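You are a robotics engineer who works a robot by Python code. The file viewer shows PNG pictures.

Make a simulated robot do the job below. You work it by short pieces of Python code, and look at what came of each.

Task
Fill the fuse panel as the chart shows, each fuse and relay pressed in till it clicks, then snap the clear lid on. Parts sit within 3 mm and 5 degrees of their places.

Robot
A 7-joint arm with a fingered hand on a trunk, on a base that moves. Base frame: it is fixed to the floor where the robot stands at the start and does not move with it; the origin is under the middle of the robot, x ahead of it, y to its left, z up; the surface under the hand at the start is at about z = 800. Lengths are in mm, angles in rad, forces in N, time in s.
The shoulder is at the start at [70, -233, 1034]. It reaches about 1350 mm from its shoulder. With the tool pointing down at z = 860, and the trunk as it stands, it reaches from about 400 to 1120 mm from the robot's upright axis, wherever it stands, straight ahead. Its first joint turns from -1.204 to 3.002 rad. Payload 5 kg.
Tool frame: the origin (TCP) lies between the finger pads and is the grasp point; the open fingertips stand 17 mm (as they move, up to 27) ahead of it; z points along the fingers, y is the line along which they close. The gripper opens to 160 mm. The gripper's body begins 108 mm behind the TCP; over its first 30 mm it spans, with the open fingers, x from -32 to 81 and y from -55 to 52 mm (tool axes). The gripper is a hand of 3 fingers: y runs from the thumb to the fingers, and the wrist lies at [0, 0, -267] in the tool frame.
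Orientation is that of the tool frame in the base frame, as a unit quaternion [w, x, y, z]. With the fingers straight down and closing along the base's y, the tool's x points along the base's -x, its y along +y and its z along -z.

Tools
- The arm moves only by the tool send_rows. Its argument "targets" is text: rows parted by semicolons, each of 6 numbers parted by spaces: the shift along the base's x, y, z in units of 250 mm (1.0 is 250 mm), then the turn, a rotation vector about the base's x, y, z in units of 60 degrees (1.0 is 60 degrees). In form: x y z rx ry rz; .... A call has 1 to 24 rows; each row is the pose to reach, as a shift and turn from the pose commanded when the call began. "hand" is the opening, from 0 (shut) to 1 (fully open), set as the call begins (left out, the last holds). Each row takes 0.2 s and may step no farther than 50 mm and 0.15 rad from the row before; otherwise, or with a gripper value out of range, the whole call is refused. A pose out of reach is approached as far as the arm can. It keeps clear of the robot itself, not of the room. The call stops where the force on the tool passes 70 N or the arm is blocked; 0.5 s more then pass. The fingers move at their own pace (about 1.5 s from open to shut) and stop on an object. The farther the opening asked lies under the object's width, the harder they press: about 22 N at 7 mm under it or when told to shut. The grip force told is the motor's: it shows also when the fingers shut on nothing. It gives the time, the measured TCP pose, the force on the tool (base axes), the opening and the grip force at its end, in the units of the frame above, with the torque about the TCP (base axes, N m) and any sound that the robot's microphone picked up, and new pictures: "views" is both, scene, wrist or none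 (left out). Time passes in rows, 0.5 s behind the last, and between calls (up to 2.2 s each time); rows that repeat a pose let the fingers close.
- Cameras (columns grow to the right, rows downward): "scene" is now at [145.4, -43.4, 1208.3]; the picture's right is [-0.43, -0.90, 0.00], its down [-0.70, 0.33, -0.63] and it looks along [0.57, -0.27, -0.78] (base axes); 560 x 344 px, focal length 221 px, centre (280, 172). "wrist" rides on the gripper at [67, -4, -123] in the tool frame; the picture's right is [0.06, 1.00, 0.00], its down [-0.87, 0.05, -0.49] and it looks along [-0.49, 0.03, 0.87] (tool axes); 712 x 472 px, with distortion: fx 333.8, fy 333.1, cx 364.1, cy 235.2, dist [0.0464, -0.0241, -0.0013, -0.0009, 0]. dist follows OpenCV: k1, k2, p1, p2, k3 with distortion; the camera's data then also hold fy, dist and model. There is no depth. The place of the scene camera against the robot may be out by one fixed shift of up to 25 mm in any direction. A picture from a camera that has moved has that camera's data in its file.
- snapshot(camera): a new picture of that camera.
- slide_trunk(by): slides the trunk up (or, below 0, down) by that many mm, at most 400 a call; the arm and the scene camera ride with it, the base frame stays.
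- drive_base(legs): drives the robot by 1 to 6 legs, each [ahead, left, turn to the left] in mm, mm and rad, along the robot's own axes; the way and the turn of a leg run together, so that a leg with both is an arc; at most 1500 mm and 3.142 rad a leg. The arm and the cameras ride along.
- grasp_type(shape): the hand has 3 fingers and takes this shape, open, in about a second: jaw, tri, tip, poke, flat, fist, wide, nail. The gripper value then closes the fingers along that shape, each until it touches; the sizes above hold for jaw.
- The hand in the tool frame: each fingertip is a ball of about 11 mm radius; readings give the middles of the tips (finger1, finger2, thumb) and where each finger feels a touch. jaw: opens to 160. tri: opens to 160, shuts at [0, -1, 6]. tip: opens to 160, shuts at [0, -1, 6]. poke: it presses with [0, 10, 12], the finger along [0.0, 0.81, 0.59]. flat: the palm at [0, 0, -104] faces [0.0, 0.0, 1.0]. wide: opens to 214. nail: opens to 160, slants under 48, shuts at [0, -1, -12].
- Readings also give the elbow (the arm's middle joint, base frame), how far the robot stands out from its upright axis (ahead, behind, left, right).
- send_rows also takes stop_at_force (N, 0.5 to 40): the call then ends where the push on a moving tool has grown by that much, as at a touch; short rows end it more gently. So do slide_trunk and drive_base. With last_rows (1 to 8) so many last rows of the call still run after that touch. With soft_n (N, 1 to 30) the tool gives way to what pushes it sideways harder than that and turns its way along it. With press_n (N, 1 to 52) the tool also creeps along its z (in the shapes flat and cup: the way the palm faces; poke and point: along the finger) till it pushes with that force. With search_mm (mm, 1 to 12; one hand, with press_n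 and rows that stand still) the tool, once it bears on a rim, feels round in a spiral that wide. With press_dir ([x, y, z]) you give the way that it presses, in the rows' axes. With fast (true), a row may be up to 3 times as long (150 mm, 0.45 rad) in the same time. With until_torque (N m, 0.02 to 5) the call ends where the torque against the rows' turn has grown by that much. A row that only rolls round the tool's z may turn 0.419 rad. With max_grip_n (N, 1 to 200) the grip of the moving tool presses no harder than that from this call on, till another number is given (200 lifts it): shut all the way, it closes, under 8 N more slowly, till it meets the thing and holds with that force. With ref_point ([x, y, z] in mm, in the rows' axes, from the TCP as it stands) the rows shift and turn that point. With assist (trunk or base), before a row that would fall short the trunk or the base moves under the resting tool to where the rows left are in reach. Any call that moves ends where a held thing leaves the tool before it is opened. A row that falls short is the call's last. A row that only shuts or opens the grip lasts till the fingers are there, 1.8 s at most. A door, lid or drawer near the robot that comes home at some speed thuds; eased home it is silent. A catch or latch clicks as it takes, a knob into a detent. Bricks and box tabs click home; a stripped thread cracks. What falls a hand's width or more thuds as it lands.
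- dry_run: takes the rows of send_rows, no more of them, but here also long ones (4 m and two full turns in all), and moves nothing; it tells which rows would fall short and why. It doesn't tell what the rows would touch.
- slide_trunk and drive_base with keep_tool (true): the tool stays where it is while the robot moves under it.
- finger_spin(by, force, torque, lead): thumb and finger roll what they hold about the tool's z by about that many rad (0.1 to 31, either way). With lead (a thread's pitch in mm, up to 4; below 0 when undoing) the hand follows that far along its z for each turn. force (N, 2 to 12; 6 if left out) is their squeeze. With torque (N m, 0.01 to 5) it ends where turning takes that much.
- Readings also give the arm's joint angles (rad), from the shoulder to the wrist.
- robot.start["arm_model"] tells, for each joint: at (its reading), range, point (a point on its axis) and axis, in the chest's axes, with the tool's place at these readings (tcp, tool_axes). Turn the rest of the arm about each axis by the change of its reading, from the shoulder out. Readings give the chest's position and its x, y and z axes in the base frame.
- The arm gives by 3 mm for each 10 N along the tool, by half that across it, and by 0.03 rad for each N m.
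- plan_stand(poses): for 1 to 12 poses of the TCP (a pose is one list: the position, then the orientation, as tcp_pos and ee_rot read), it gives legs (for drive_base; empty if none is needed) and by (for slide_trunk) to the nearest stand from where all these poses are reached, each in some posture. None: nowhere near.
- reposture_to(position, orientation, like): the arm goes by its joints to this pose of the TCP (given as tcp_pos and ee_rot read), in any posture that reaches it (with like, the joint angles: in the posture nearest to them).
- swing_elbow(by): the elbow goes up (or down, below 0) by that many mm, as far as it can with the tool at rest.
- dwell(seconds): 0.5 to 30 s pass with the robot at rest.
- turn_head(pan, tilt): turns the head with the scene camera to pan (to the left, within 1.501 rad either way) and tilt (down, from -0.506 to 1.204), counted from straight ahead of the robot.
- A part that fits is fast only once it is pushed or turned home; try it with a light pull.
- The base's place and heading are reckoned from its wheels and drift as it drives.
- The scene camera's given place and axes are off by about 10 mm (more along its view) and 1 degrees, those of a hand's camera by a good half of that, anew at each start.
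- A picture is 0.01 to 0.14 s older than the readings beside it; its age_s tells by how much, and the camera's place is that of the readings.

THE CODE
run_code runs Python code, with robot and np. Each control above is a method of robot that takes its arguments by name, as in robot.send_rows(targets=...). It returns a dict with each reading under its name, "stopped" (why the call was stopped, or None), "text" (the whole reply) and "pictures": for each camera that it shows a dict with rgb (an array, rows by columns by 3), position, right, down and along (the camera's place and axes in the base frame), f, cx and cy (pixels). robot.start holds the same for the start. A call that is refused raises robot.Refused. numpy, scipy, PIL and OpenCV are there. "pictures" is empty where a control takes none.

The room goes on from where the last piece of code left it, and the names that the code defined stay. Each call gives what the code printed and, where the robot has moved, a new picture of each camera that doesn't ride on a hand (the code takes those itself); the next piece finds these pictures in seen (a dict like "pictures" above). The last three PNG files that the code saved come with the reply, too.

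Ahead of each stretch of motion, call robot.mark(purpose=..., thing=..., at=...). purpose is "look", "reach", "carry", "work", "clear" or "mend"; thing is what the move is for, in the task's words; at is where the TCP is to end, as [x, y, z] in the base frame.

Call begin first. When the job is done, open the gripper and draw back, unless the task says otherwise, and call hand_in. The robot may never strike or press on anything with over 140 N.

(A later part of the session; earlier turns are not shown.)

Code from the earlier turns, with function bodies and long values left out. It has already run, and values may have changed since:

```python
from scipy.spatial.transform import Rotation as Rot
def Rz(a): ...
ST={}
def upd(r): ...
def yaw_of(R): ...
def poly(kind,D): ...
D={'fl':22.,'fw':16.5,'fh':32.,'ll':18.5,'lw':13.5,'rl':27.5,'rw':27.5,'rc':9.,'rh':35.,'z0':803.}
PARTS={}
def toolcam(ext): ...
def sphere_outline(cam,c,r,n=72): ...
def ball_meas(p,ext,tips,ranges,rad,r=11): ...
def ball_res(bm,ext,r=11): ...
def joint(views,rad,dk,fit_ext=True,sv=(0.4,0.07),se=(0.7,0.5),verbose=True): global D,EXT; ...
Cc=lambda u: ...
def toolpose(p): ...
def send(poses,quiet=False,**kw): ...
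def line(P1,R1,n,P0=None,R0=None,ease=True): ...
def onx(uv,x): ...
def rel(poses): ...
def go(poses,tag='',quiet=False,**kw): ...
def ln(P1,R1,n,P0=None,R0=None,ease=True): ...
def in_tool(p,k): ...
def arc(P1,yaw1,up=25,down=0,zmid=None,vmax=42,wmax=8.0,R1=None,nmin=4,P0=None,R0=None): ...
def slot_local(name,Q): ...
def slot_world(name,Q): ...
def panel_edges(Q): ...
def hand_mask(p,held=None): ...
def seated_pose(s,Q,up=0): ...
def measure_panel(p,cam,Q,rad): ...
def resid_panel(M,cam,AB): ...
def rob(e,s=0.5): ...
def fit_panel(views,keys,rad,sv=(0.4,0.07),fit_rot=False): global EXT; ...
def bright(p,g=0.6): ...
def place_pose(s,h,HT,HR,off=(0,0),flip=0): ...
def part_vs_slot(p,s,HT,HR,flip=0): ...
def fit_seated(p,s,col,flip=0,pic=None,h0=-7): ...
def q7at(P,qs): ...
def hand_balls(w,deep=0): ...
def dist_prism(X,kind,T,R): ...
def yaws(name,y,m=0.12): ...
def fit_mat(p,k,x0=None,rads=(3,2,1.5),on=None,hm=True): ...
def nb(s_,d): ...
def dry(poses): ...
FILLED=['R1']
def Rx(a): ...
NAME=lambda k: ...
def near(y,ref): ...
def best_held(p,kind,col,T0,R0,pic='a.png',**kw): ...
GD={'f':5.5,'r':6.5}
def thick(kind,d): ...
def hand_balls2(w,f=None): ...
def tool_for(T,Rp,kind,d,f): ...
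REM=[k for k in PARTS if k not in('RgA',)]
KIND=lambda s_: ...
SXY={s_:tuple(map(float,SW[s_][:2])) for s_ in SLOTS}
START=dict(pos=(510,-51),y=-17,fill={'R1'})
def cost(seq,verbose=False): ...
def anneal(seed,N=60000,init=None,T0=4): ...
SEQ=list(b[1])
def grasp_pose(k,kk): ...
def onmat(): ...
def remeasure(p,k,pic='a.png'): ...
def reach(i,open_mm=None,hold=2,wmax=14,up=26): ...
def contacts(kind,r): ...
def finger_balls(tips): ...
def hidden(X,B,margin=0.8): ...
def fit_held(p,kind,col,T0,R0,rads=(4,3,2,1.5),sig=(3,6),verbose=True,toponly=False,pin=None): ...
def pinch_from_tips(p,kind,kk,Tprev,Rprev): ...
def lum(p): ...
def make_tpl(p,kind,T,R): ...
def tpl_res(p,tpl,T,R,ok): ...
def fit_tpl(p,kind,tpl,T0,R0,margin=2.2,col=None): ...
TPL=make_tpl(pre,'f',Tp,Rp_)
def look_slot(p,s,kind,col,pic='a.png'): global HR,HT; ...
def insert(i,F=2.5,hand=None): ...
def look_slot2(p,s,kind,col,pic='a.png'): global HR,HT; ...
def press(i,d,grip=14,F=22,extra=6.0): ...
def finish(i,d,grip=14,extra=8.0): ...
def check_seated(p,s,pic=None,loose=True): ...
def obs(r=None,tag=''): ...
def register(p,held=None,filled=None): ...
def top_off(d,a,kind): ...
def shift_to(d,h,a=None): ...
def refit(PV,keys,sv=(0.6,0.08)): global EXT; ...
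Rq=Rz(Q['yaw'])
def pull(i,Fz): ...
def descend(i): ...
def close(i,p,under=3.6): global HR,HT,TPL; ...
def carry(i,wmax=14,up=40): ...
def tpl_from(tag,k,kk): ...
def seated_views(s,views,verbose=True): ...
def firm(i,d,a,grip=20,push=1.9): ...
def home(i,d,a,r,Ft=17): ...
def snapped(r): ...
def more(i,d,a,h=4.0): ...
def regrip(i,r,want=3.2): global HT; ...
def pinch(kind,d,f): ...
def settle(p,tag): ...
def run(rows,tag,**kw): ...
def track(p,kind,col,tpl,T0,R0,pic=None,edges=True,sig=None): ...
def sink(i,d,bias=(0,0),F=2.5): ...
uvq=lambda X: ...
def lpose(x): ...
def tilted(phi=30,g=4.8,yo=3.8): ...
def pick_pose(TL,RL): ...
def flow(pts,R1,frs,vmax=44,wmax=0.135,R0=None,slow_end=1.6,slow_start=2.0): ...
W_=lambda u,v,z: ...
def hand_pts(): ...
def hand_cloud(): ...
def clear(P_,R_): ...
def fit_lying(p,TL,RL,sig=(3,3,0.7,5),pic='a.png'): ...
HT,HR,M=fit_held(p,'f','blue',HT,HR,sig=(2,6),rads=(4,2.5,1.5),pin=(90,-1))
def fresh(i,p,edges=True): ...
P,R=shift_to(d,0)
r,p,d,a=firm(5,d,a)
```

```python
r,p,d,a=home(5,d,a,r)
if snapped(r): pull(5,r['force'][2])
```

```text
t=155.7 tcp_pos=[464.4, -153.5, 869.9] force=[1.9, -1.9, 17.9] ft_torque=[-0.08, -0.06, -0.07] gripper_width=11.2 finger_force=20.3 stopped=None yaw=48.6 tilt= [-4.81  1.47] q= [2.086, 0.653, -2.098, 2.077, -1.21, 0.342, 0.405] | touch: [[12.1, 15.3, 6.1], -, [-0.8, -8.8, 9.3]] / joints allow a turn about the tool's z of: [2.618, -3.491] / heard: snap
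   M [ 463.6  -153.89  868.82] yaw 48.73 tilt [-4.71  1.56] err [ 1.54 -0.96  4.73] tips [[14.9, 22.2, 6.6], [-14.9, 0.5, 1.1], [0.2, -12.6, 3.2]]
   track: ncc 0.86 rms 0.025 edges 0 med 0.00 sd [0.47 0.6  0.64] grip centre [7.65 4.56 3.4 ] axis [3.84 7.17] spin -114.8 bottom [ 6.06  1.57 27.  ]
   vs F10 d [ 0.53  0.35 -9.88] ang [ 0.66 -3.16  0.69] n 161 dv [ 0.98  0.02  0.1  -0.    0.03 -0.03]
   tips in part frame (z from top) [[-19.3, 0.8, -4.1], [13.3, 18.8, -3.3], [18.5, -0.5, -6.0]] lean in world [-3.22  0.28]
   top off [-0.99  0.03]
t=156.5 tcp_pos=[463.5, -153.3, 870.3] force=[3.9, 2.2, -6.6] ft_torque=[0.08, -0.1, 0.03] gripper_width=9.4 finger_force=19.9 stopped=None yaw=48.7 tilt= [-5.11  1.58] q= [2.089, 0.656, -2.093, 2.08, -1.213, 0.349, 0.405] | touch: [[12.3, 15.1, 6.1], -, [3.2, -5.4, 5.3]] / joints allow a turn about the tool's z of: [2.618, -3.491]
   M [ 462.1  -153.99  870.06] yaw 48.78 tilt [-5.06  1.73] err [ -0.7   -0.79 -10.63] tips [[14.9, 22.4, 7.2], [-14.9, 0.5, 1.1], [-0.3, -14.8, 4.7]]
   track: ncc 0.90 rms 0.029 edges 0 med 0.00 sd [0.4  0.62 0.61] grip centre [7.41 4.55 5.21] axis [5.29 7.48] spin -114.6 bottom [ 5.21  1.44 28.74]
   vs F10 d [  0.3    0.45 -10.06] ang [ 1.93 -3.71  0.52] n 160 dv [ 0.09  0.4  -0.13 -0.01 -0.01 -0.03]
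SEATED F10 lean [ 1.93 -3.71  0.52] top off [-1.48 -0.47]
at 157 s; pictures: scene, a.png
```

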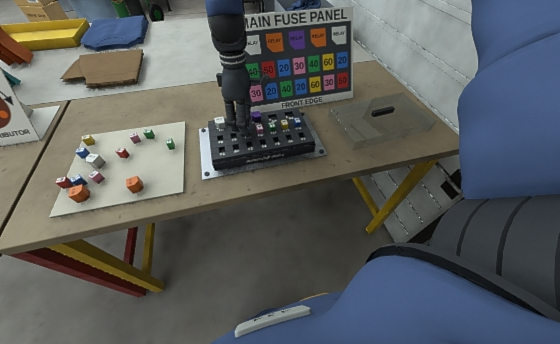

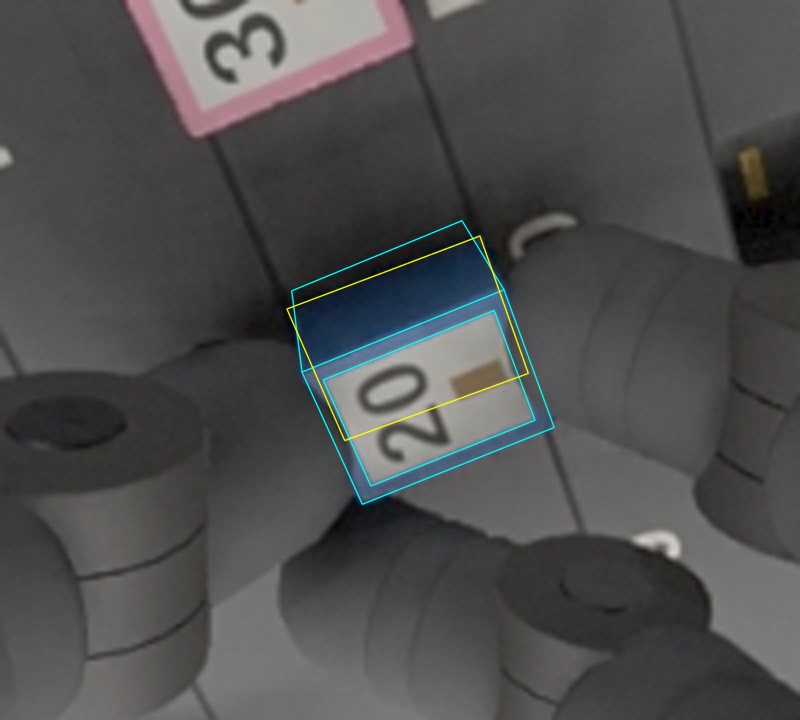

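```python
print(REM,FILLED)
START.update(pos=SXY['F10'],y=49,fill=set(FILLED))
init=[e for e in SEQ[6:]]; init=[(k,s_,(90,-1)) if k in('RoB','RoA') else (k,s_,kk) for k,s_,kk in init]
print(cost(init,True))
b=min((anneal(sd,N=60000,init=init,T0=T_0) for sd in range(4) for T_0 in (0.7,1.5,4)),key=lambda e:e[0]); print(b[0]); cost(b[1],True)
```

```text
['gB', 'rA', 'pA', 'bB', 'rB', 'bD', 'yB', 'pB', 'gC', 'RoA', 'RoB', 'RgB'] ['R1', 'F13', 'F12', 'F14', 'F11', 'R3', 'F10']
0 rA F9 (90, 1) pick 117 place 52 turns 68 -65 pen 0.0 {} {}
1 gB F8 (90, 1) pick 53 place 52 turns 1 -1 pen 0.7 {} {'R1': -0.0}
2 RgB R5 (180, -1) pick 156 place 181 turns 104 25 pen 0.0 {} {}
3 gC F3 (180, 1) pick 220 place 139 turns 38 -81 pen 0.0 {} {}
4 bB F4 (90, -1) pick 217 place 94 turns 78 -123 pen 2.9 {'rB': 3.1} {'F11': 0.1}
5 RoB R4 (90, -1) pick 191 place 91 turns 98 -100 pen 32.1 {'pA': -4.6} {'R5': 0.4}
6 yB F5 (90, -1) pick 196 place 94 turns 105 -102 pen 0.7 {} {'F12': 0.1}
7 pA F6 (90, -1) pick 233 place 94 turns 139 -139 pen 0.7 {} {'F13': 0.1}
8 bD F2 (90, 1) pick 140 place 52 turns 47 -88 pen 0.7 {} {'F9': 0.1}
9 RoA R2 (90, -1) pick 191 place 91 turns 139 -100 pen 0.6 {} {'R3': 0.4}
10 pB F1 (90, 1) pick -16 place 52 turns -107 68 pen 0.7 {} {'F8': 0.1}
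11 rB F7 (90, -1) pick 8 place 94 turns -44 86 pen 0.7 {} {'F14': 0.1}
94.4734764249726
62.354246269644634
0 RgB R5 (180, -1) pick 156 place 181 turns 107 25 pen 0.0 {} {}
1 gC F3 (180, 1) pick 220 place 139 turns 38 -81 pen 0.0 {} {}
2 bB F4 (90, -1) pick 217 place 94 turns 78 -123 pen 2.9 {'rB': 3.1} {'F11': 0.1}
3 RoA R4 (90, -1) pick 191 place 91 turns 97 -100 pen 0.6 {} {'R5': 0.4}
4 yB F5 (90, -1) pick 196 place 94 turns 105 -102 pen 0.7 {} {'F12': 0.1}
5 rA F9 (90, 1) pick 117 place 52 turns 23 -65 pen 0.0 {} {}
6 gB F8 (90, 1) pick 53 place 52 turns 1 -1 pen 0.7 {} {'R1': -0.0}
7 bD F2 (90, 1) pick 140 place 52 turns 88 -88 pen 0.7 {} {'F9': 0.1}
8 RoB R2 (0, 1) pick 65 place -35 turns 13 -100 pen 1.2 {} {'R1': -0.4, 'R3': 0.9}
9 pB F6 (90, -1) pick 25 place 94 turns 61 68 pen 0.7 {} {'F13': 0.1}
10 pA F1 (90, 1) pick 191 place 52 turns 97 -139 pen 0.7 {} {'F8': 0.1}
11 rB F7 (90, -1) pick 8 place 94 turns -44 86 pen 0.7 {} {'F14': 0.1}
at 157 s; pictures: none, as the robot has not moved
```

```python
SEQ=SEQ[:6]+b[1]; print(SEQ[6:])
def home(i,d,a,r,Ft=17,ff=None):
    k,s_,kk=SEQ[i]; o=PARTS[k]; P0=ST['M'].copy(); R0=ST['MR'].copy(); to=top_off(d,a,o['kind']); ff=(0.8 if o['kind']=='f' else 0.3) if ff is None else ff
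    sh=-Rq@np.r_[0.9*to,0]+[-0.2,-0.3,0]-ff*R0[:,1]; sh[2]=0; tot=d[2]+9.8+max(Ft-r['force'][2],3)*0.5
    r,p=go([(P0+sh*f-[0,0,tot*h],R0) for f,h in ((0.8,0.25),(1,0.65),(1,1))],'press '+s_,stop_at_force=22); d,a=look_slot2(p,s_,o['kind'],o['col']); contacts(o['kind'],r); print('   top off',top_off(d,a,o['kind']))
    return r,p,d,a
def pick(i,p):
    q=settle(p,'rest')
    if q is not p: remeasure(q,SEQ[i][0],None)
    r,p=descend(i); return close(i,p)
r,p=reach(6,hold=3,wmax=15)
```

```text
[('RgB', 'R5', (180, -1)), ('gC', 'F3', (180, 1)), ('bB', 'F4', (90, -1)), ('RoA', 'R4', (90, -1)), ('yB', 'F5', (90, -1)), ('rA', 'F9', (90, 1)), ('gB', 'F8', (90, 1)), ('bD', 'F2', (90, 1)), ('RoB', 'R2', (0, 1)), ('pB', 'F6', (90, -1)), ('pA', 'F1', (90, 1)), ('rB', 'F7', (90, -1))]
reach RgB 17 rows, step 44 mm 0.20 rad
t=161.9 tcp_pos=[609.5, 249.5, 880.9] force=[-0.2, 0.2, 0.6] ft_torque=[0.01, -0.02, 0.02] gripper_width=35.2 finger_force=0.1 stopped=None yaw=156.0 tilt= [-0.93 -1.09] q= [2.091, -0.141, -2.128, 1.473, -1.009, 0.579, -1.204] | joints allow a turn about the tool's z of: [4.363, -2.094]
   M [608.41 249.54 880.97] yaw 156.11 tilt [-0.95 -1.06] err [-2.9  -1.42  4.75] tips [[15.4, 28.6, 5.5], [-15.0, 27.4, 6.4], [-0.1, -29.6, 5.3]]
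   part RgB was [602.56 255.27 -42.24] now [602.61 256.57 -43.1 ] n 133 med 0.20
at 162 s; pictures: scene, a.png
```

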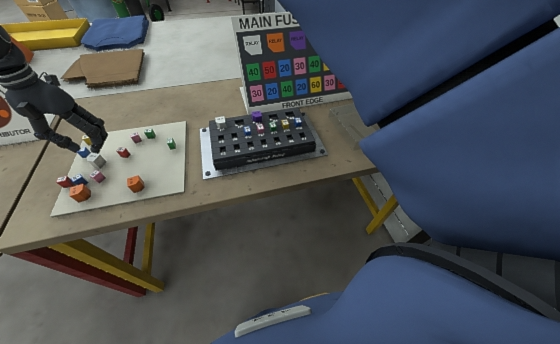

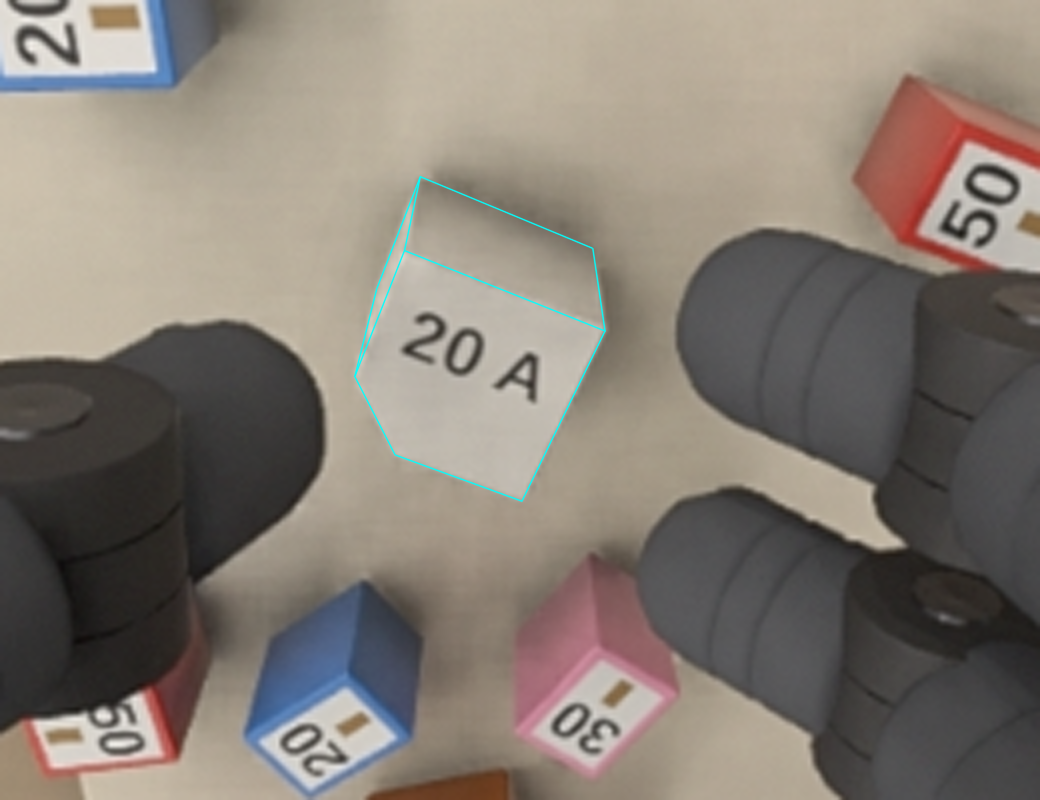

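```python
r,p=pick(6,p)
```

```text
t=163.2 tcp_pos=[614.0, 254.9, 841.6] force=[-0.6, 0.2, 0.2] ft_torque=[-0.01, 0.01, 0.02] gripper_width=35.2 finger_force=0.1 stopped=None yaw=155.9 tilt= [-0.82 -1.11] q= [2.04, -0.155, -2.147, 1.457, -0.991, 0.541, -1.201] | joints allow a turn about the tool's z of: [4.363, -2.094]
   M [613.25 253.99 842.6 ] yaw 155.95 tilt [-0.9 -1. ] err [ 1.9   1.71 -1.04] tips [[15.4, 28.6, 5.5], [-15.0, 27.4, 6.4], [-0.1, -29.6, 5.3]]
   part RgB was [602.61 256.57 -43.1 ] now [603.49 257.05 -43.12] n 164 med 0.28
   held: sd [0.17 0.05 0.28 0.2  0.26 0.24] n 167 med 0.19 grip centre [-9.78  1.08  4.17] axis [-0.26  1.12] spin 19.1
   part off by [-0.09  1.6  -1.23] turned [-0.45 -0.28  0.89]
t=164.2 tcp_pos=[613.9, 253.2, 844.9] force=[0.2, 0.0, -0.7] ft_torque=[0.03, -0.01, -0.03] gripper_width=22.5 finger_force=7.9 stopped=None yaw=155.9 tilt= [-0.82 -1.11] q= [2.044, -0.154, -2.145, 1.457, -0.991, 0.543, -1.203] | mean force: [-0.14, 0.12, -0.02] / touch: [-, [-11.6, 14.7, 6.6], [-2.7, -10.6, 5.4]] / joints allow a turn about the tool's z of: [4.363, -2.094]
   M [613.71 251.92 844.96] yaw 155.95 tilt [-0.93 -1.07] err [ 1.16 -0.69 -0.11] tips [[14.8, 18.8, 5.1], [-15.3, 22.9, 7.4], [0.3, -20.9, 4.0]]
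   track: ncc 0.94 rms 0.025 edges 98 med 0.24 sd [0.2  0.22 0.3 ] grip centre [-10.16   0.26   5.96] axis [-1.    3.22] spin 20.1 bottom [-9.7  -1.23 32.36]
   tips in part frame (z from top) [[29.8, -8.7, -4.0], [3.0, -23.1, -5.6], [2.5, 23.5, -4.9]] lean in world [-1.29 -1.46]
at 164 s; pictures: scene, a.png
```

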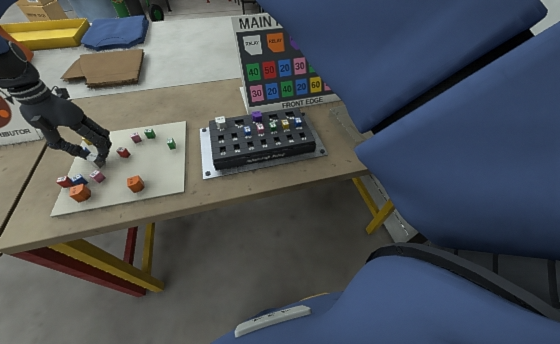

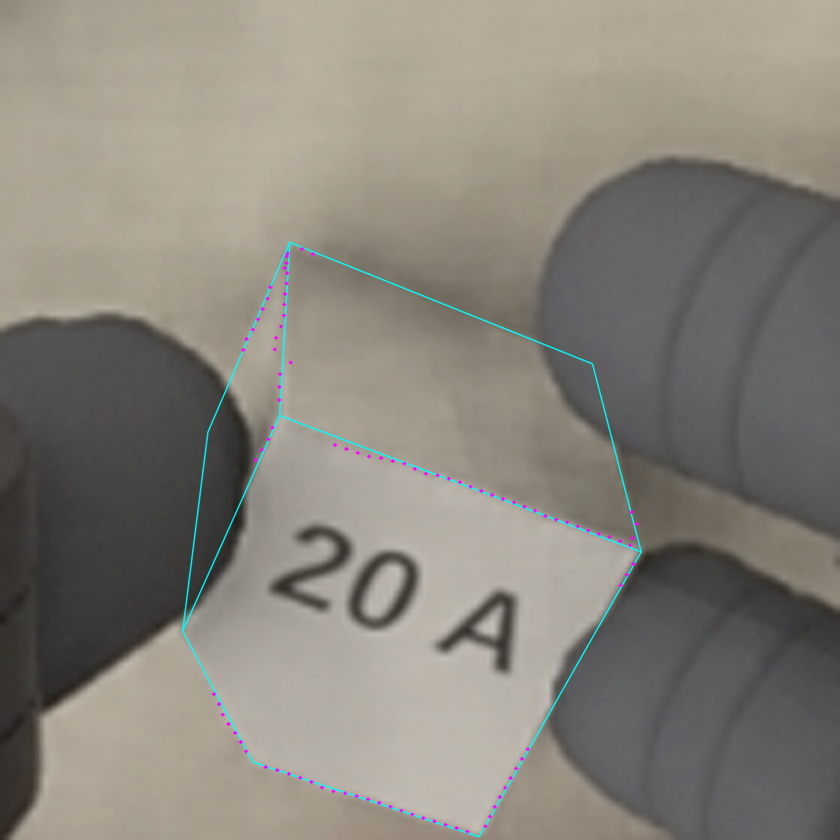

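```python
def run(rows,tag,**kw):
    P=[ST['M']]+[a for a,b in rows]; R=[ST['MR']]+[b for a,b in rows]
    ms=max(np.linalg.norm(a-b) for a,b in zip(P[1:],P[:-1])); mr=max(np.linalg.norm(Rot.from_matrix(a@b.T).as_rotvec()) for a,b in zip(R[1:],R[:-1]))
    if ms>49.5 or mr>0.148: kw['fast']=True; rows=rows+rows[-1:]
    print(tag,len(rows),'rows, step %.0f mm %.2f rad'%(ms,mr))
    r,p=go(rows,tag,**kw); ST['yaw']=near(yaw_of(ST['MR']),ST['yaw_next']); ST['err']=(ST['M']-rows[-1][0])*[1,1,0]; return r,p
def sink(i,d,bias=(0,0),F=2.5,k_=0.6):
    k,s_,kk=SEQ[i]; o=PARTS[k]; P,R=shift_to(d-[bias[0],bias[1],0],0); h0=d[2]; P=P+k_*ST['err']; print('   allowing for',k_*ST['err']); ST['err']=np.zeros(3)
    robot.mark(purpose='work',thing='%s into %s'%(NAME(k),s_),at=(P-[0,0,10]).tolist())
    hs=[max(h0-2.5,min(h0,3.0)),min(h0,3.0)*0.5,-2.0,-5.5]
    r,p=go([(P+[0,0,h],R) for h in hs],'in '+s_,stop_at_force=F); d,a=look_slot2(p,s_,o['kind'],o['col']); contacts(o['kind'],r); print('   top off',top_off(d,a,o['kind'])); return r,p,d,a
def descend(i,k_=0.6):
    k,s_,kk=SEQ[i]; G,R,y,w=grasp_pose(k,kk); G=G+[0,0,0.9]; h=ST['M'][2]-G[2]
    dy=(yaw_of(R)-yaw_of(ST['MR'])+180)%360-180; Rk=Rz(dy if abs(dy)>1.5 else 0)@ST['MR']
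    t,Rn,_=pinch(PARTS[k]['kind'],*kk); gl=np.array([0,0,poly(PARTS[k]['kind'],D)[1]-GD[PARTS[k]['kind']]]); c=t+Rn@gl; G=G+R@c-Rk@c+k_*ST['err']; print('   allowing for',k_*ST['err']); ST['err']=np.zeros(3)
    r,p=go([(G+[0,0,h*f],Rk) for f in (0.75,0.42,0.14,0.0)],'at '+k,hand=(w+12)/160); remeasure(p,k); return r,p
def pick(i,p):
    r,p=descend(i); return close(i,p)
r,p,d,a=carry(6)
```

```text
carry RgB 17 rows, step 46 mm 0.05 rad
t=168.2 tcp_pos=[475.3, -316.2, 890.8] force=[0.3, 0.2, 0.0] ft_torque=[0.02, 0.03, 0.04] gripper_width=21.4 finger_force=8.5 stopped=None yaw=-177.0 tilt= [-0.61 -3.  ] q= [2.272, 0.806, -2.328, 2.049, -1.227, 0.291, -2.192] | touch: [-, [-11.9, 15.4, 6.7], [-2.7, -11.2, 5.0]] / joints allow a turn about the tool's z of: [5.236, -0.698]
   M [ 474.46 -316.58  891.77] yaw -176.95 tilt [-0.65 -3.05] err [ 0.64 -0.22 -0.06] tips [[14.7, 16.1, 5.4], [-15.3, 22.9, 7.4], [0.3, -19.9, 3.5]]
   track: ncc 0.93 rms 0.026 edges 114 med 0.21 sd [0.17 0.22 0.18] grip centre [-9.85  0.45  5.76] axis [-1.57  3.67] spin 20.5 bottom [-9.12 -1.24 32.14]
   vs R5 d [1.24 0.22 7.31] ang [ 0.83 -0.54 -0.34] n 119 dv [-0.08 -0.01  0.3   0.02  0.05  0.05]
   tips in part frame (z from top) [[28.5, -6.0, -4.8], [2.7, -23.0, -5.5], [2.4, 22.7, -4.8]] lean in world [-0.76 -0.64]
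at 168 s; pictures: scene, a.png
```

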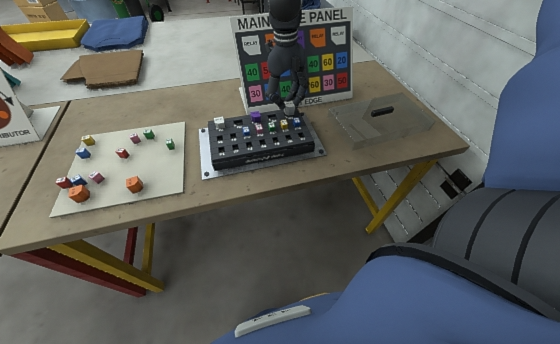

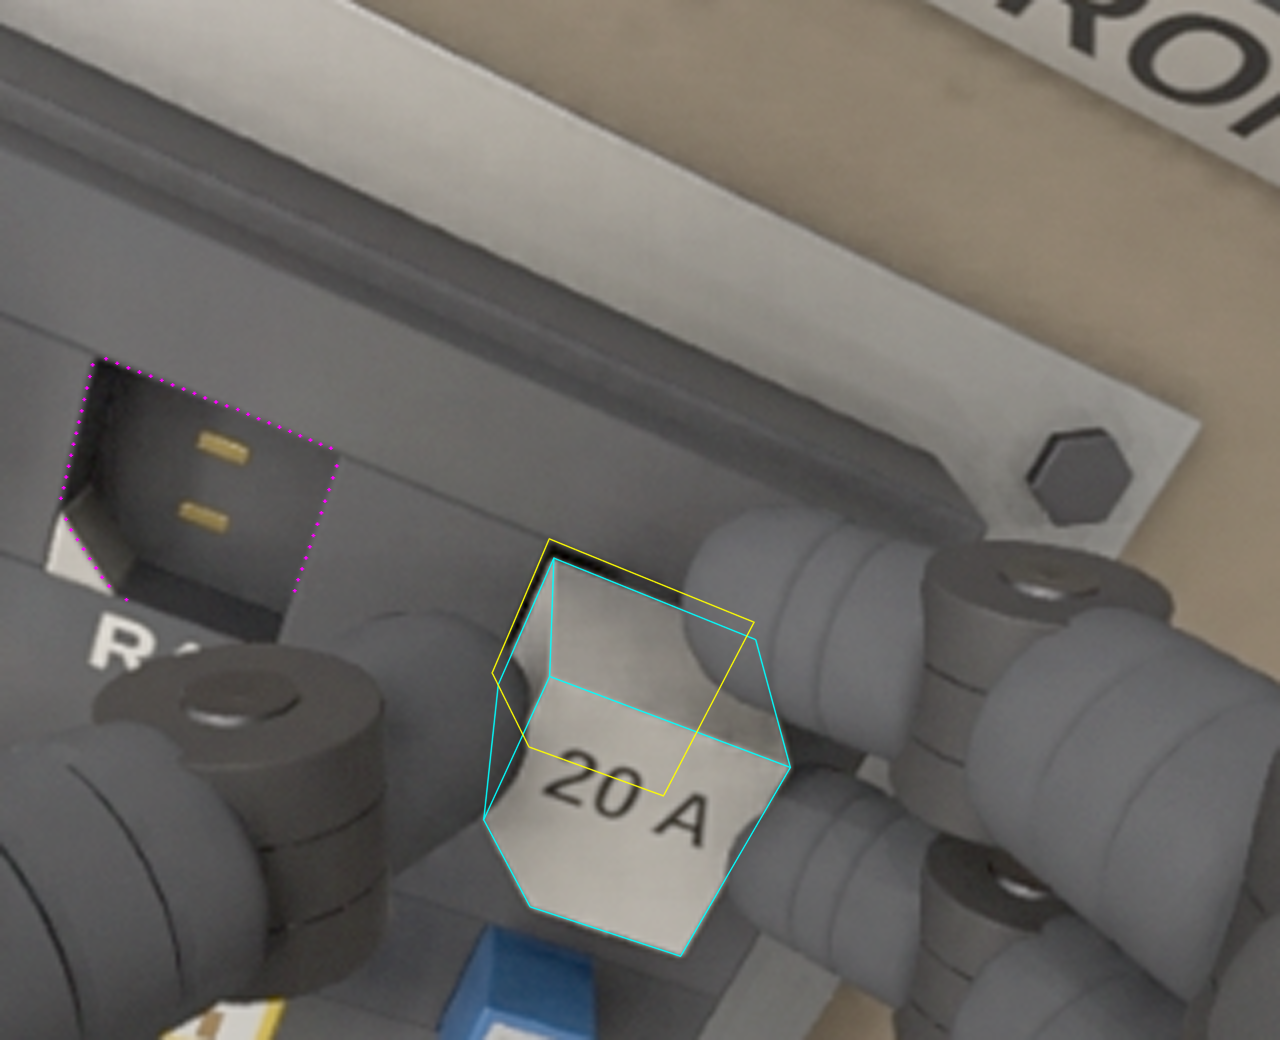

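```python
r,p,d,a=sink(6,d)
if d[2]<-1.8: r,p,d,a=firm(6,d,a)
```

```text
allowing for [ 0.38 -0.13 -0.  ]
t=169.7 tcp_pos=[475.0, -315.8, 882.8] force=[-0.7, 0.9, 0.0] ft_torque=[0.04, -0.03, 0.0] gripper_width=19.9 finger_force=7.8 stopped=stopped in row 4: the force on the tool changed by as much as was asked; the commanded pose now lies on the row's line, as far along as the tool got yaw=-176.9 tilt= [-0.49 -3.11] q= [2.26, 0.81, -2.328, 2.051, -1.222, 0.279, -2.19] | touch: [-, [-12.0, 14.0, 6.5], [-3.1, -11.8, 4.5]] / joints allow a turn about the tool's z of: [5.236, -0.698] / stopped in row 4: the force on the tool changed by as much as was asked; the commanded pose now lies on the row's line, as far along as the tool got
   M [ 473.73 -316.89  882.68] yaw -176.92 tilt [-0.68 -2.99] err [ 0.22 -0.26  4.02] tips [[14.7, 16.1, 5.4], [-15.5, 22.6, 6.6], [-0.6, -21.2, 6.0]]
   track: ncc 0.94 rms 0.027 edges 89 med 0.18 sd [0.24 0.33 0.34] grip centre [-9.75 -0.31  5.92] axis [-0.03  2.74] spin 20.4 bottom [-9.73 -1.57 32.33]
   vs R5 d [ 0.29  0.12 -1.56] ang [-0.54  0.67 -0.3 ] n 80 dv [-0.12 -0.29 -0.29 -0.01  0.03  0.06]
   tips in part frame (z from top) [[28.6, -6.8, -4.2], [2.6, -23.5, -5.1], [1.3, 22.7, -6.6]] lean in world [0.8  0.31]
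   top off [0.66 0.42]
at 170 s; pictures: scene, a.png
```

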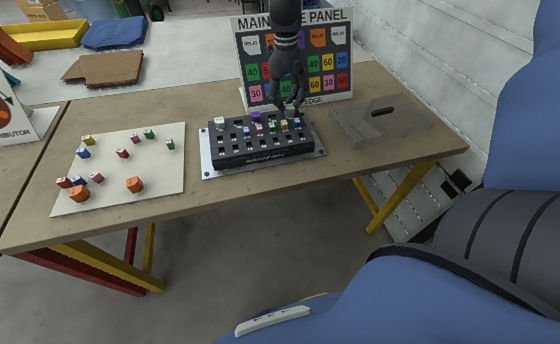

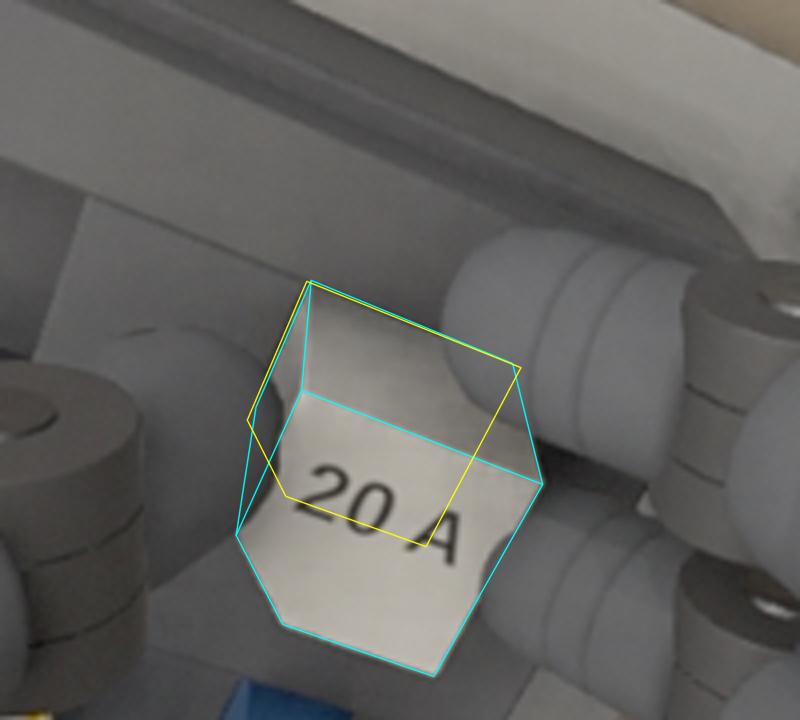

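```python
r,p,d,a=firm(6,d,a)
```

```text
t=170.8 tcp_pos=[472.0, -313.3, 879.5] force=[0.7, -0.4, 6.7] ft_torque=[-0.04, 0.06, 0.05] gripper_width=17.0 finger_force=20.0 stopped=None yaw=-176.9 tilt= [-0.49 -3.11] q= [2.253, 0.81, -2.327, 2.056, -1.218, 0.271, -2.185] | touch: [-, [-13.0, 16.7, 6.5], [-3.0, -10.0, 5.4]] / joints allow a turn about the tool's z of: [5.236, -0.698]
   M [ 471.87 -314.01  879.36] yaw -176.99 tilt [-0.64 -3.05] err [-1.25  1.37  3.31] tips [[14.9, 5.5, 0.8], [-15.5, 23.3, 6.1], [-0.2, -18.0, 3.5]]
   track: ncc 0.94 rms 0.023 edges 39 med 0.27 sd [0.26 0.32 0.33] grip centre [-9.89  2.15  5.65] axis [-3.05  3.63] spin 21.0 bottom [-8.48  0.47 32.  ]
   vs R5 d [-0.14 -0.32 -4.83] ang [ 1.3  -1.93 -0.72] n 84 dv [ 0.87 -0.28  0.17  0.    0.09 -0.01]
   tips in part frame (z from top) [[24.5, 6.1, -1.8], [2.3, -21.7, -4.3], [1.9, 22.4, -5.1]] lean in world [-2.23 -0.67]
   top off [-1.22 -1.05]
at 171 s; pictures: scene, a.png
```

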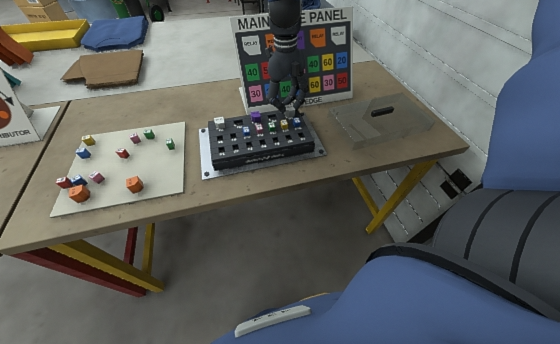

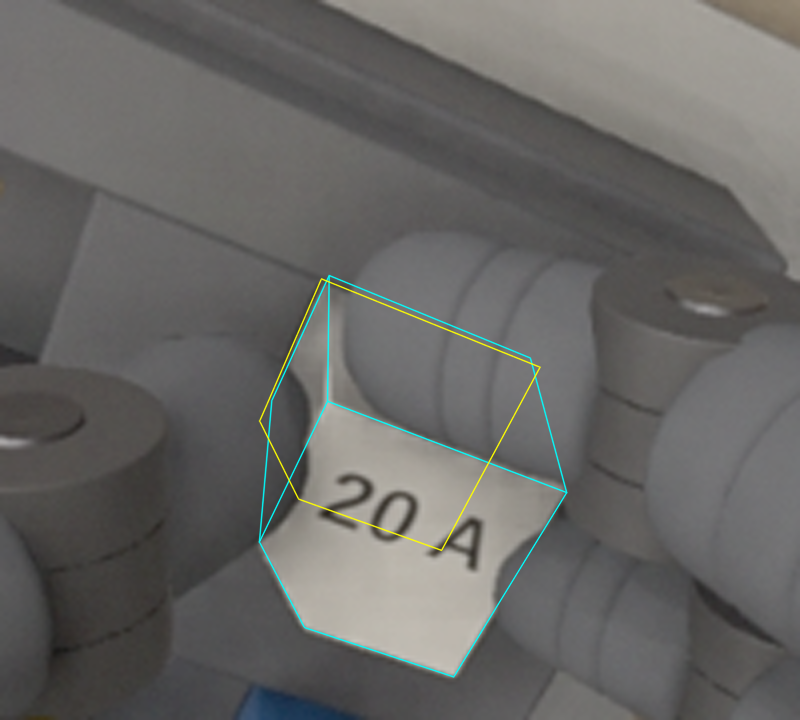

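```python
r,p,d,a=home(6,d,a,r,Ft=18)
if snapped(r): pull(6,r['force'][2])
```

```text
t=171.7 tcp_pos=[474.3, -313.0, 872.3] force=[2.9, -0.1, 17.3] ft_torque=[-0.14, 0.17, 0.01] gripper_width=17.8 finger_force=20.3 stopped=None yaw=-177.0 tilt= [-0.6  -3.22] q= [2.241, 0.806, -2.327, 2.053, -1.215, 0.262, -2.187] | touch: [-, [-13.3, 16.5, 5.6], [-2.7, -8.9, 4.0]] / joints allow a turn about the tool's z of: [5.236, -0.698] / heard: snap
   M [ 473.18 -313.55  872.52] yaw -176.82 tilt [-0.78 -3.19] err [-0.09  0.96  4.03] tips [[14.9, 5.5, 0.8], [-15.1, 24.1, 5.8], [-0.2, -18.0, 3.5]]
   track: ncc 0.93 rms 0.021 edges 42 med 0.23 sd [0.24 0.31 0.33] grip centre [-9.97  2.36  4.68] axis [-0.6   3.08] spin 21.0 bottom [-9.69  0.94 31.09]
   vs R5 d [ -0.27  -0.18 -10.37] ang [-0.24  0.3  -0.82] n 69 dv [ 0.72 -0.08 -0.05 -0.02  0.04  0.05]
   tips in part frame (z from top) [[24.3, 6.2, -1.7], [3.0, -22.2, -5.4], [1.8, 22.5, -5.5]] lean in world [0.36 0.14]
   top off [-0.1  -0.05]
t=172.5 tcp_pos=[473.1, -313.3, 874.3] force=[2.3, 0.8, -3.8] ft_torque=[-0.01, -0.04, -0.01] gripper_width=17.1 finger_force=19.5 stopped=None yaw=-177.0 tilt= [-0.61 -3.  ] q= [2.246, 0.812, -2.321, 2.056, -1.22, 0.265, -2.185] | touch: [-, [-11.7, 16.3, 6.4], [-4.0, -10.0, 5.5]] / joints allow a turn about the tool's z of: [5.236, -0.698]
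   M [ 472.79 -314.48  874.31] yaw -176.97 tilt [-0.71 -3.06] err [-0.55 -0.13 -9.99] tips [[14.9, 5.5, 0.8], [-15.2, 23.7, 6.9], [-0.2, -18.0, 3.5]]
   track: ncc 0.94 rms 0.027 edges 37 med 0.23 sd [0.3  0.36 0.36] grip centre [-9.63  1.89  5.84] axis [-2.13  3.56] spin 21.2 bottom [-8.65  0.24 32.22]
   vs R5 d [ 0.11 -0.07 -9.45] ang [ 0.9  -0.97 -1.02] n 74 dv [ 0.56  0.21 -0.25 -0.04  0.04  0.01]
SEATED R5 lean [ 0.9  -0.97 -1.02] top off [-0.43 -0.57]
at 173 s; pictures: scene, a.png
```

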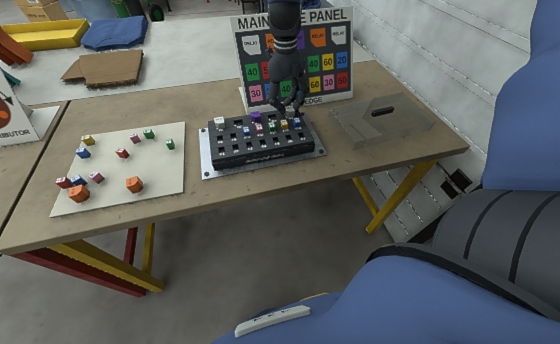

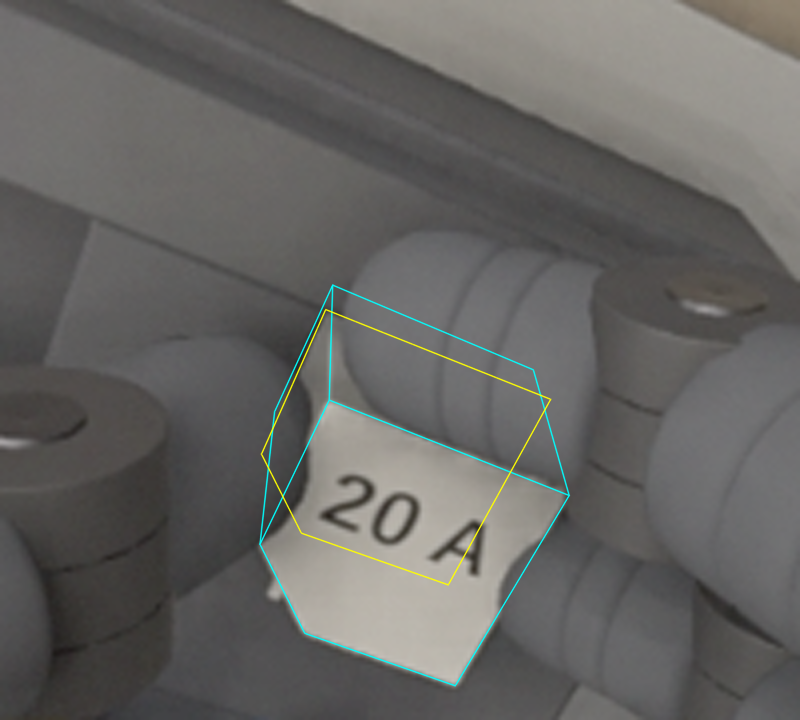

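```python
r,p=reach(7,open_mm=29,hold=3,wmax=15)
```

```text
reach gC 16 rows, step 43 mm 0.08 rad
t=177.8 tcp_pos=[636.3, 96.1, 877.9] force=[-0.2, 0.3, 0.3] ft_torque=[0.0, 0.05, 0.01] gripper_width=29.8 finger_force=0.0 stopped=None yaw=-140.6 tilt= [ 2.13 -1.19] q= [2.061, 0.112, -2.114, 1.614, -1.082, 0.422, -2.456] | joints allow a turn about the tool's z of: [5.585, -0.698]
   M [635.7   95.04 878.41] yaw -140.56 tilt [ 2.04 -1.19] err [-0.97  0.81  4.84] tips [[15.9, 24.6, 5.4], [-15.1, 25.8, 5.8], [-0.3, -25.9, 5.3]]
   part gC was [642.76  98.76  63.73] now [642.4   99.73  63.81] n 145 med 0.15
at 178 s; pictures: scene, a.png
```

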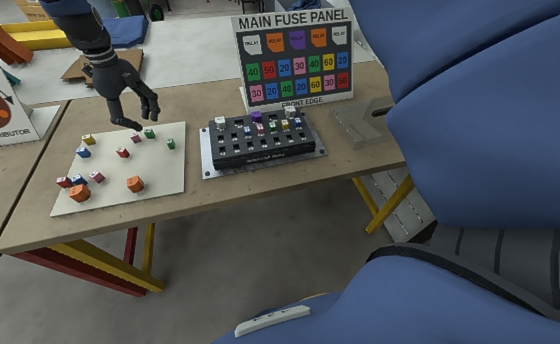

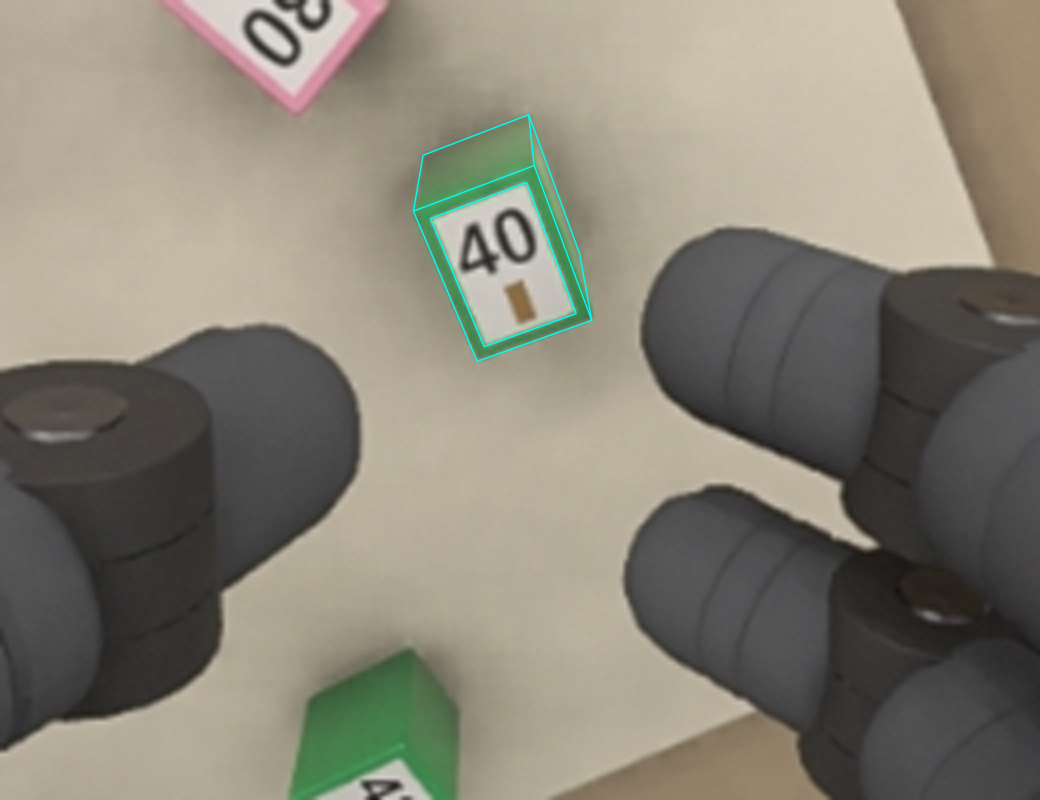

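```python
r,p=pick(7,p)
```

```text
allowing for [-0.58  0.49  0.  ]
t=178.9 tcp_pos=[637.1, 96.0, 841.6] force=[0.3, 0.5, 1.3] ft_torque=[0.0, 0.0, -0.01] gripper_width=23.3 finger_force=0.0 stopped=None yaw=-140.6 tilt= [ 2.24 -1.15] q= [2.018, 0.108, -2.129, 1.614, -1.059, 0.377, -2.449] | joints allow a turn about the tool's z of: [5.585, -0.698]
   M [636.25  95.13 841.75] yaw -140.62 tilt [ 2.11 -1.  ] err [ 0.54 -0.59  0.27] tips [[15.2, 21.6, 6.5], [-15.6, 21.0, 6.2], [-0.4, -22.6, 3.9]]
   part gC was [642.4   99.73  63.81] now [642.09  99.66  63.93] n 171 med 0.12
   held: sd [0.19 0.04 0.41 0.2  0.25 0.26] n 170 med 0.08 grip centre [ 7.22 -0.04  6.69] axis [0.95 2.31] spin -24.5
   part off by [-0.28 -0.24  1.29] turned [ 0.31 -0.04 -0.3 ]
t=180.0 tcp_pos=[636.3, 96.9, 837.8] force=[0.0, 0.2, 0.2] ft_torque=[0.0, 0.02, 0.0] gripper_width=11.1 finger_force=8.1 stopped=None yaw=-140.6 tilt= [ 2.24 -1.15] q= [2.016, 0.11, -2.129, 1.618, -1.058, 0.372, -2.447] | mean force: [0.23, 0.41, -0.18] / touch: [[11.2, 8.6, 5.0], -, [5.9, -6.1, 4.8]] / joints allow a turn about the tool's z of: [5.585, -0.698]
   M [635.96  95.28 838.86] yaw -140.55 tilt [ 2.13 -1.06] err [ 0.02  0.17 -1.58] tips [[15.8, 15.4, 6.5], [-14.8, 10.5, 4.3], [0.3, -15.7, 3.1]]
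   track: ncc 0.96 rms 0.025 edges 66 med 0.10 sd [0.17 0.25 0.2 ] grip centre [8.3  0.56 3.7 ] axis [3.43 5.66] spin -28.5 bottom [ 6.87 -1.79 27.38]
   tips in part frame (z from top) [[-0.5, -16.8, -4.5], [-25.0, 2.2, -4.6], [0.7, 18.1, -5.1]] lean in world [ 4.12 -1.14]
at 180 s; pictures: scene, a.png
```

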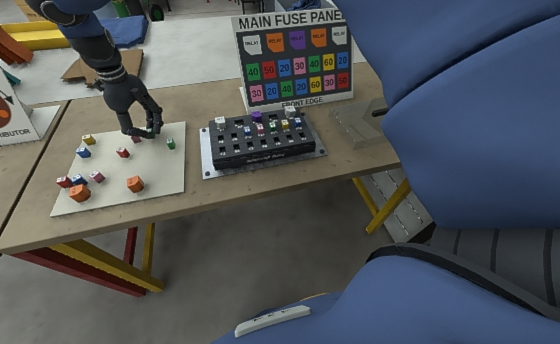

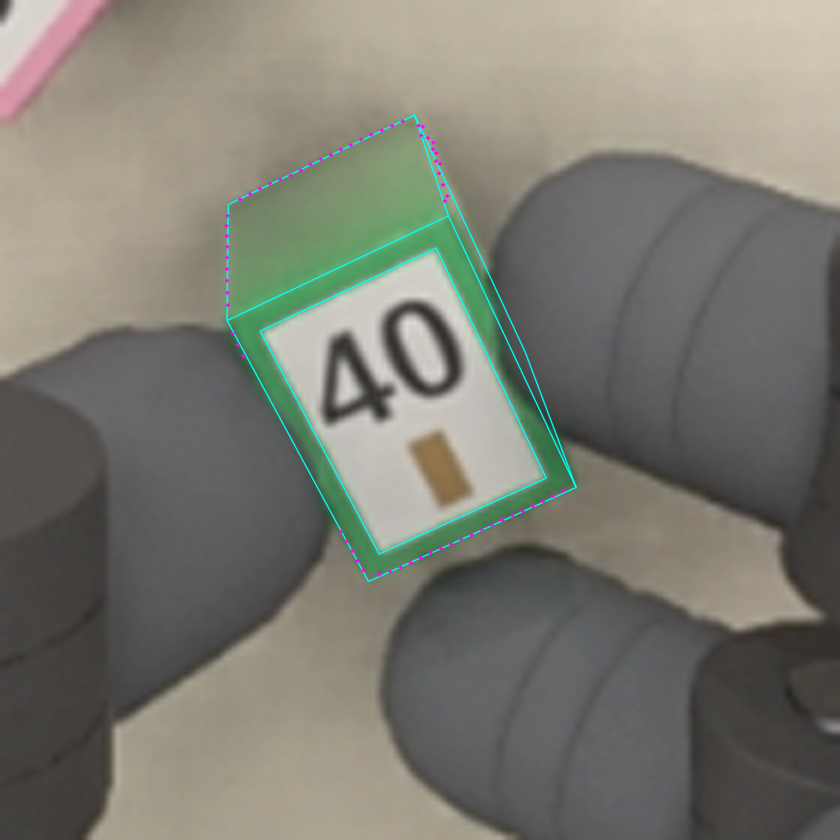

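```python
def close(i,p,under=3.6):
    global HT,HR,TPL
    k,s_,kk=SEQ[i]; o=PARTS[k]; kind=o['kind']; t,Rn,w=pinch(kind,*kk)
    Tp,Rp,_=fit_held(p,kind,o['col'],*in_tool(p,k),sig=(0.8,0.4),rads=(2.5,1.5)); TPL=make_tpl(p,kind,Tp,Rp)
    g=np.array([0,0,poly(kind,D)[1]-GD[kind]]); e=(Tp+Rp@g)-(t+Rn@g); sp=np.degrees(Rot.from_matrix(Rp@Rn.T).as_rotvec()); print('   part off by',e,'turned',sp)
    M0,R0=ST['M'].copy(),ST['MR'].copy(); dR=np.eye(3); lo,hi=(-0.5,1.5) if kind=='f' else (-2,2)
    if abs(e[0])<1.8 and -1.5<e[1]<2.0 and lo<e[2]<hi and abs(sp[2])<4: rows=[(M0,R0)]*2; e=e*0
    else:
        dR=Rz(sp[2]) if abs(sp[2])>3 else np.eye(3); mv=e.copy(); mv[2]=e[2]-1.2 if e[2]<lo else max(e[2]-1.6,0); rows=[(M0+R0@mv,R0@dR)]*3
    r,p=go(rows,'grip '+k,hand=(w-under)/160,max_grip_n=8)
    HT,HR=track(p,kind,o['col'],TPL,dR.T@(Tp-e),dR.T@Rp,'a.png'); contacts(kind,r)
    return r,p
r,p,d,a=carry(7)
```

```text
carry gC 13 rows, step 45 mm 0.23 rad
t=183.0 tcp_pos=[403.7, -133.2, 884.4] force=[-0.1, -0.7, -0.1] ft_torque=[-0.02, 0.03, 0.0] gripper_width=9.6 finger_force=8.5 stopped=None yaw=134.5 tilt= [-1.55 -6.66] q= [2.175, 0.562, -2.11, 2.255, -1.236, 0.286, -0.873] | touch: [[10.4, 9.4, 4.8], -, [4.8, -7.0, 4.9]] / joints allow a turn about the tool's z of: [3.84, -2.094]
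   M [ 402.82 -134.43  884.49] yaw 134.53 tilt [-1.63 -6.7 ] err [ 0.06  0.66 -2.1 ] tips [[15.8, 15.4, 6.5], [-15.4, 9.4, 4.4], [0.2, -15.4, 4.2]]
   track: ncc 0.96 rms 0.026 edges 68 med 0.14 sd [0.18 0.21 0.2 ] grip centre [8.46 0.45 3.78] axis [3.11 5.48] spin -28.7 bottom [ 7.17 -1.83 27.47]
   vs F3 d [0.04 0.13 5.83] ang [-0.55 -0.27  0.4 ] n 291 dv [ 0.4   0.13 -0.39 -0.03 -0.01 -0.05]
   tips in part frame (z from top) [[-0.7, -16.8, -4.5], [-25.2, 3.5, -4.7], [0.4, 17.7, -6.0]] lean in world [-0.1  0.6]
at 183 s; pictures: scene, a.png
```

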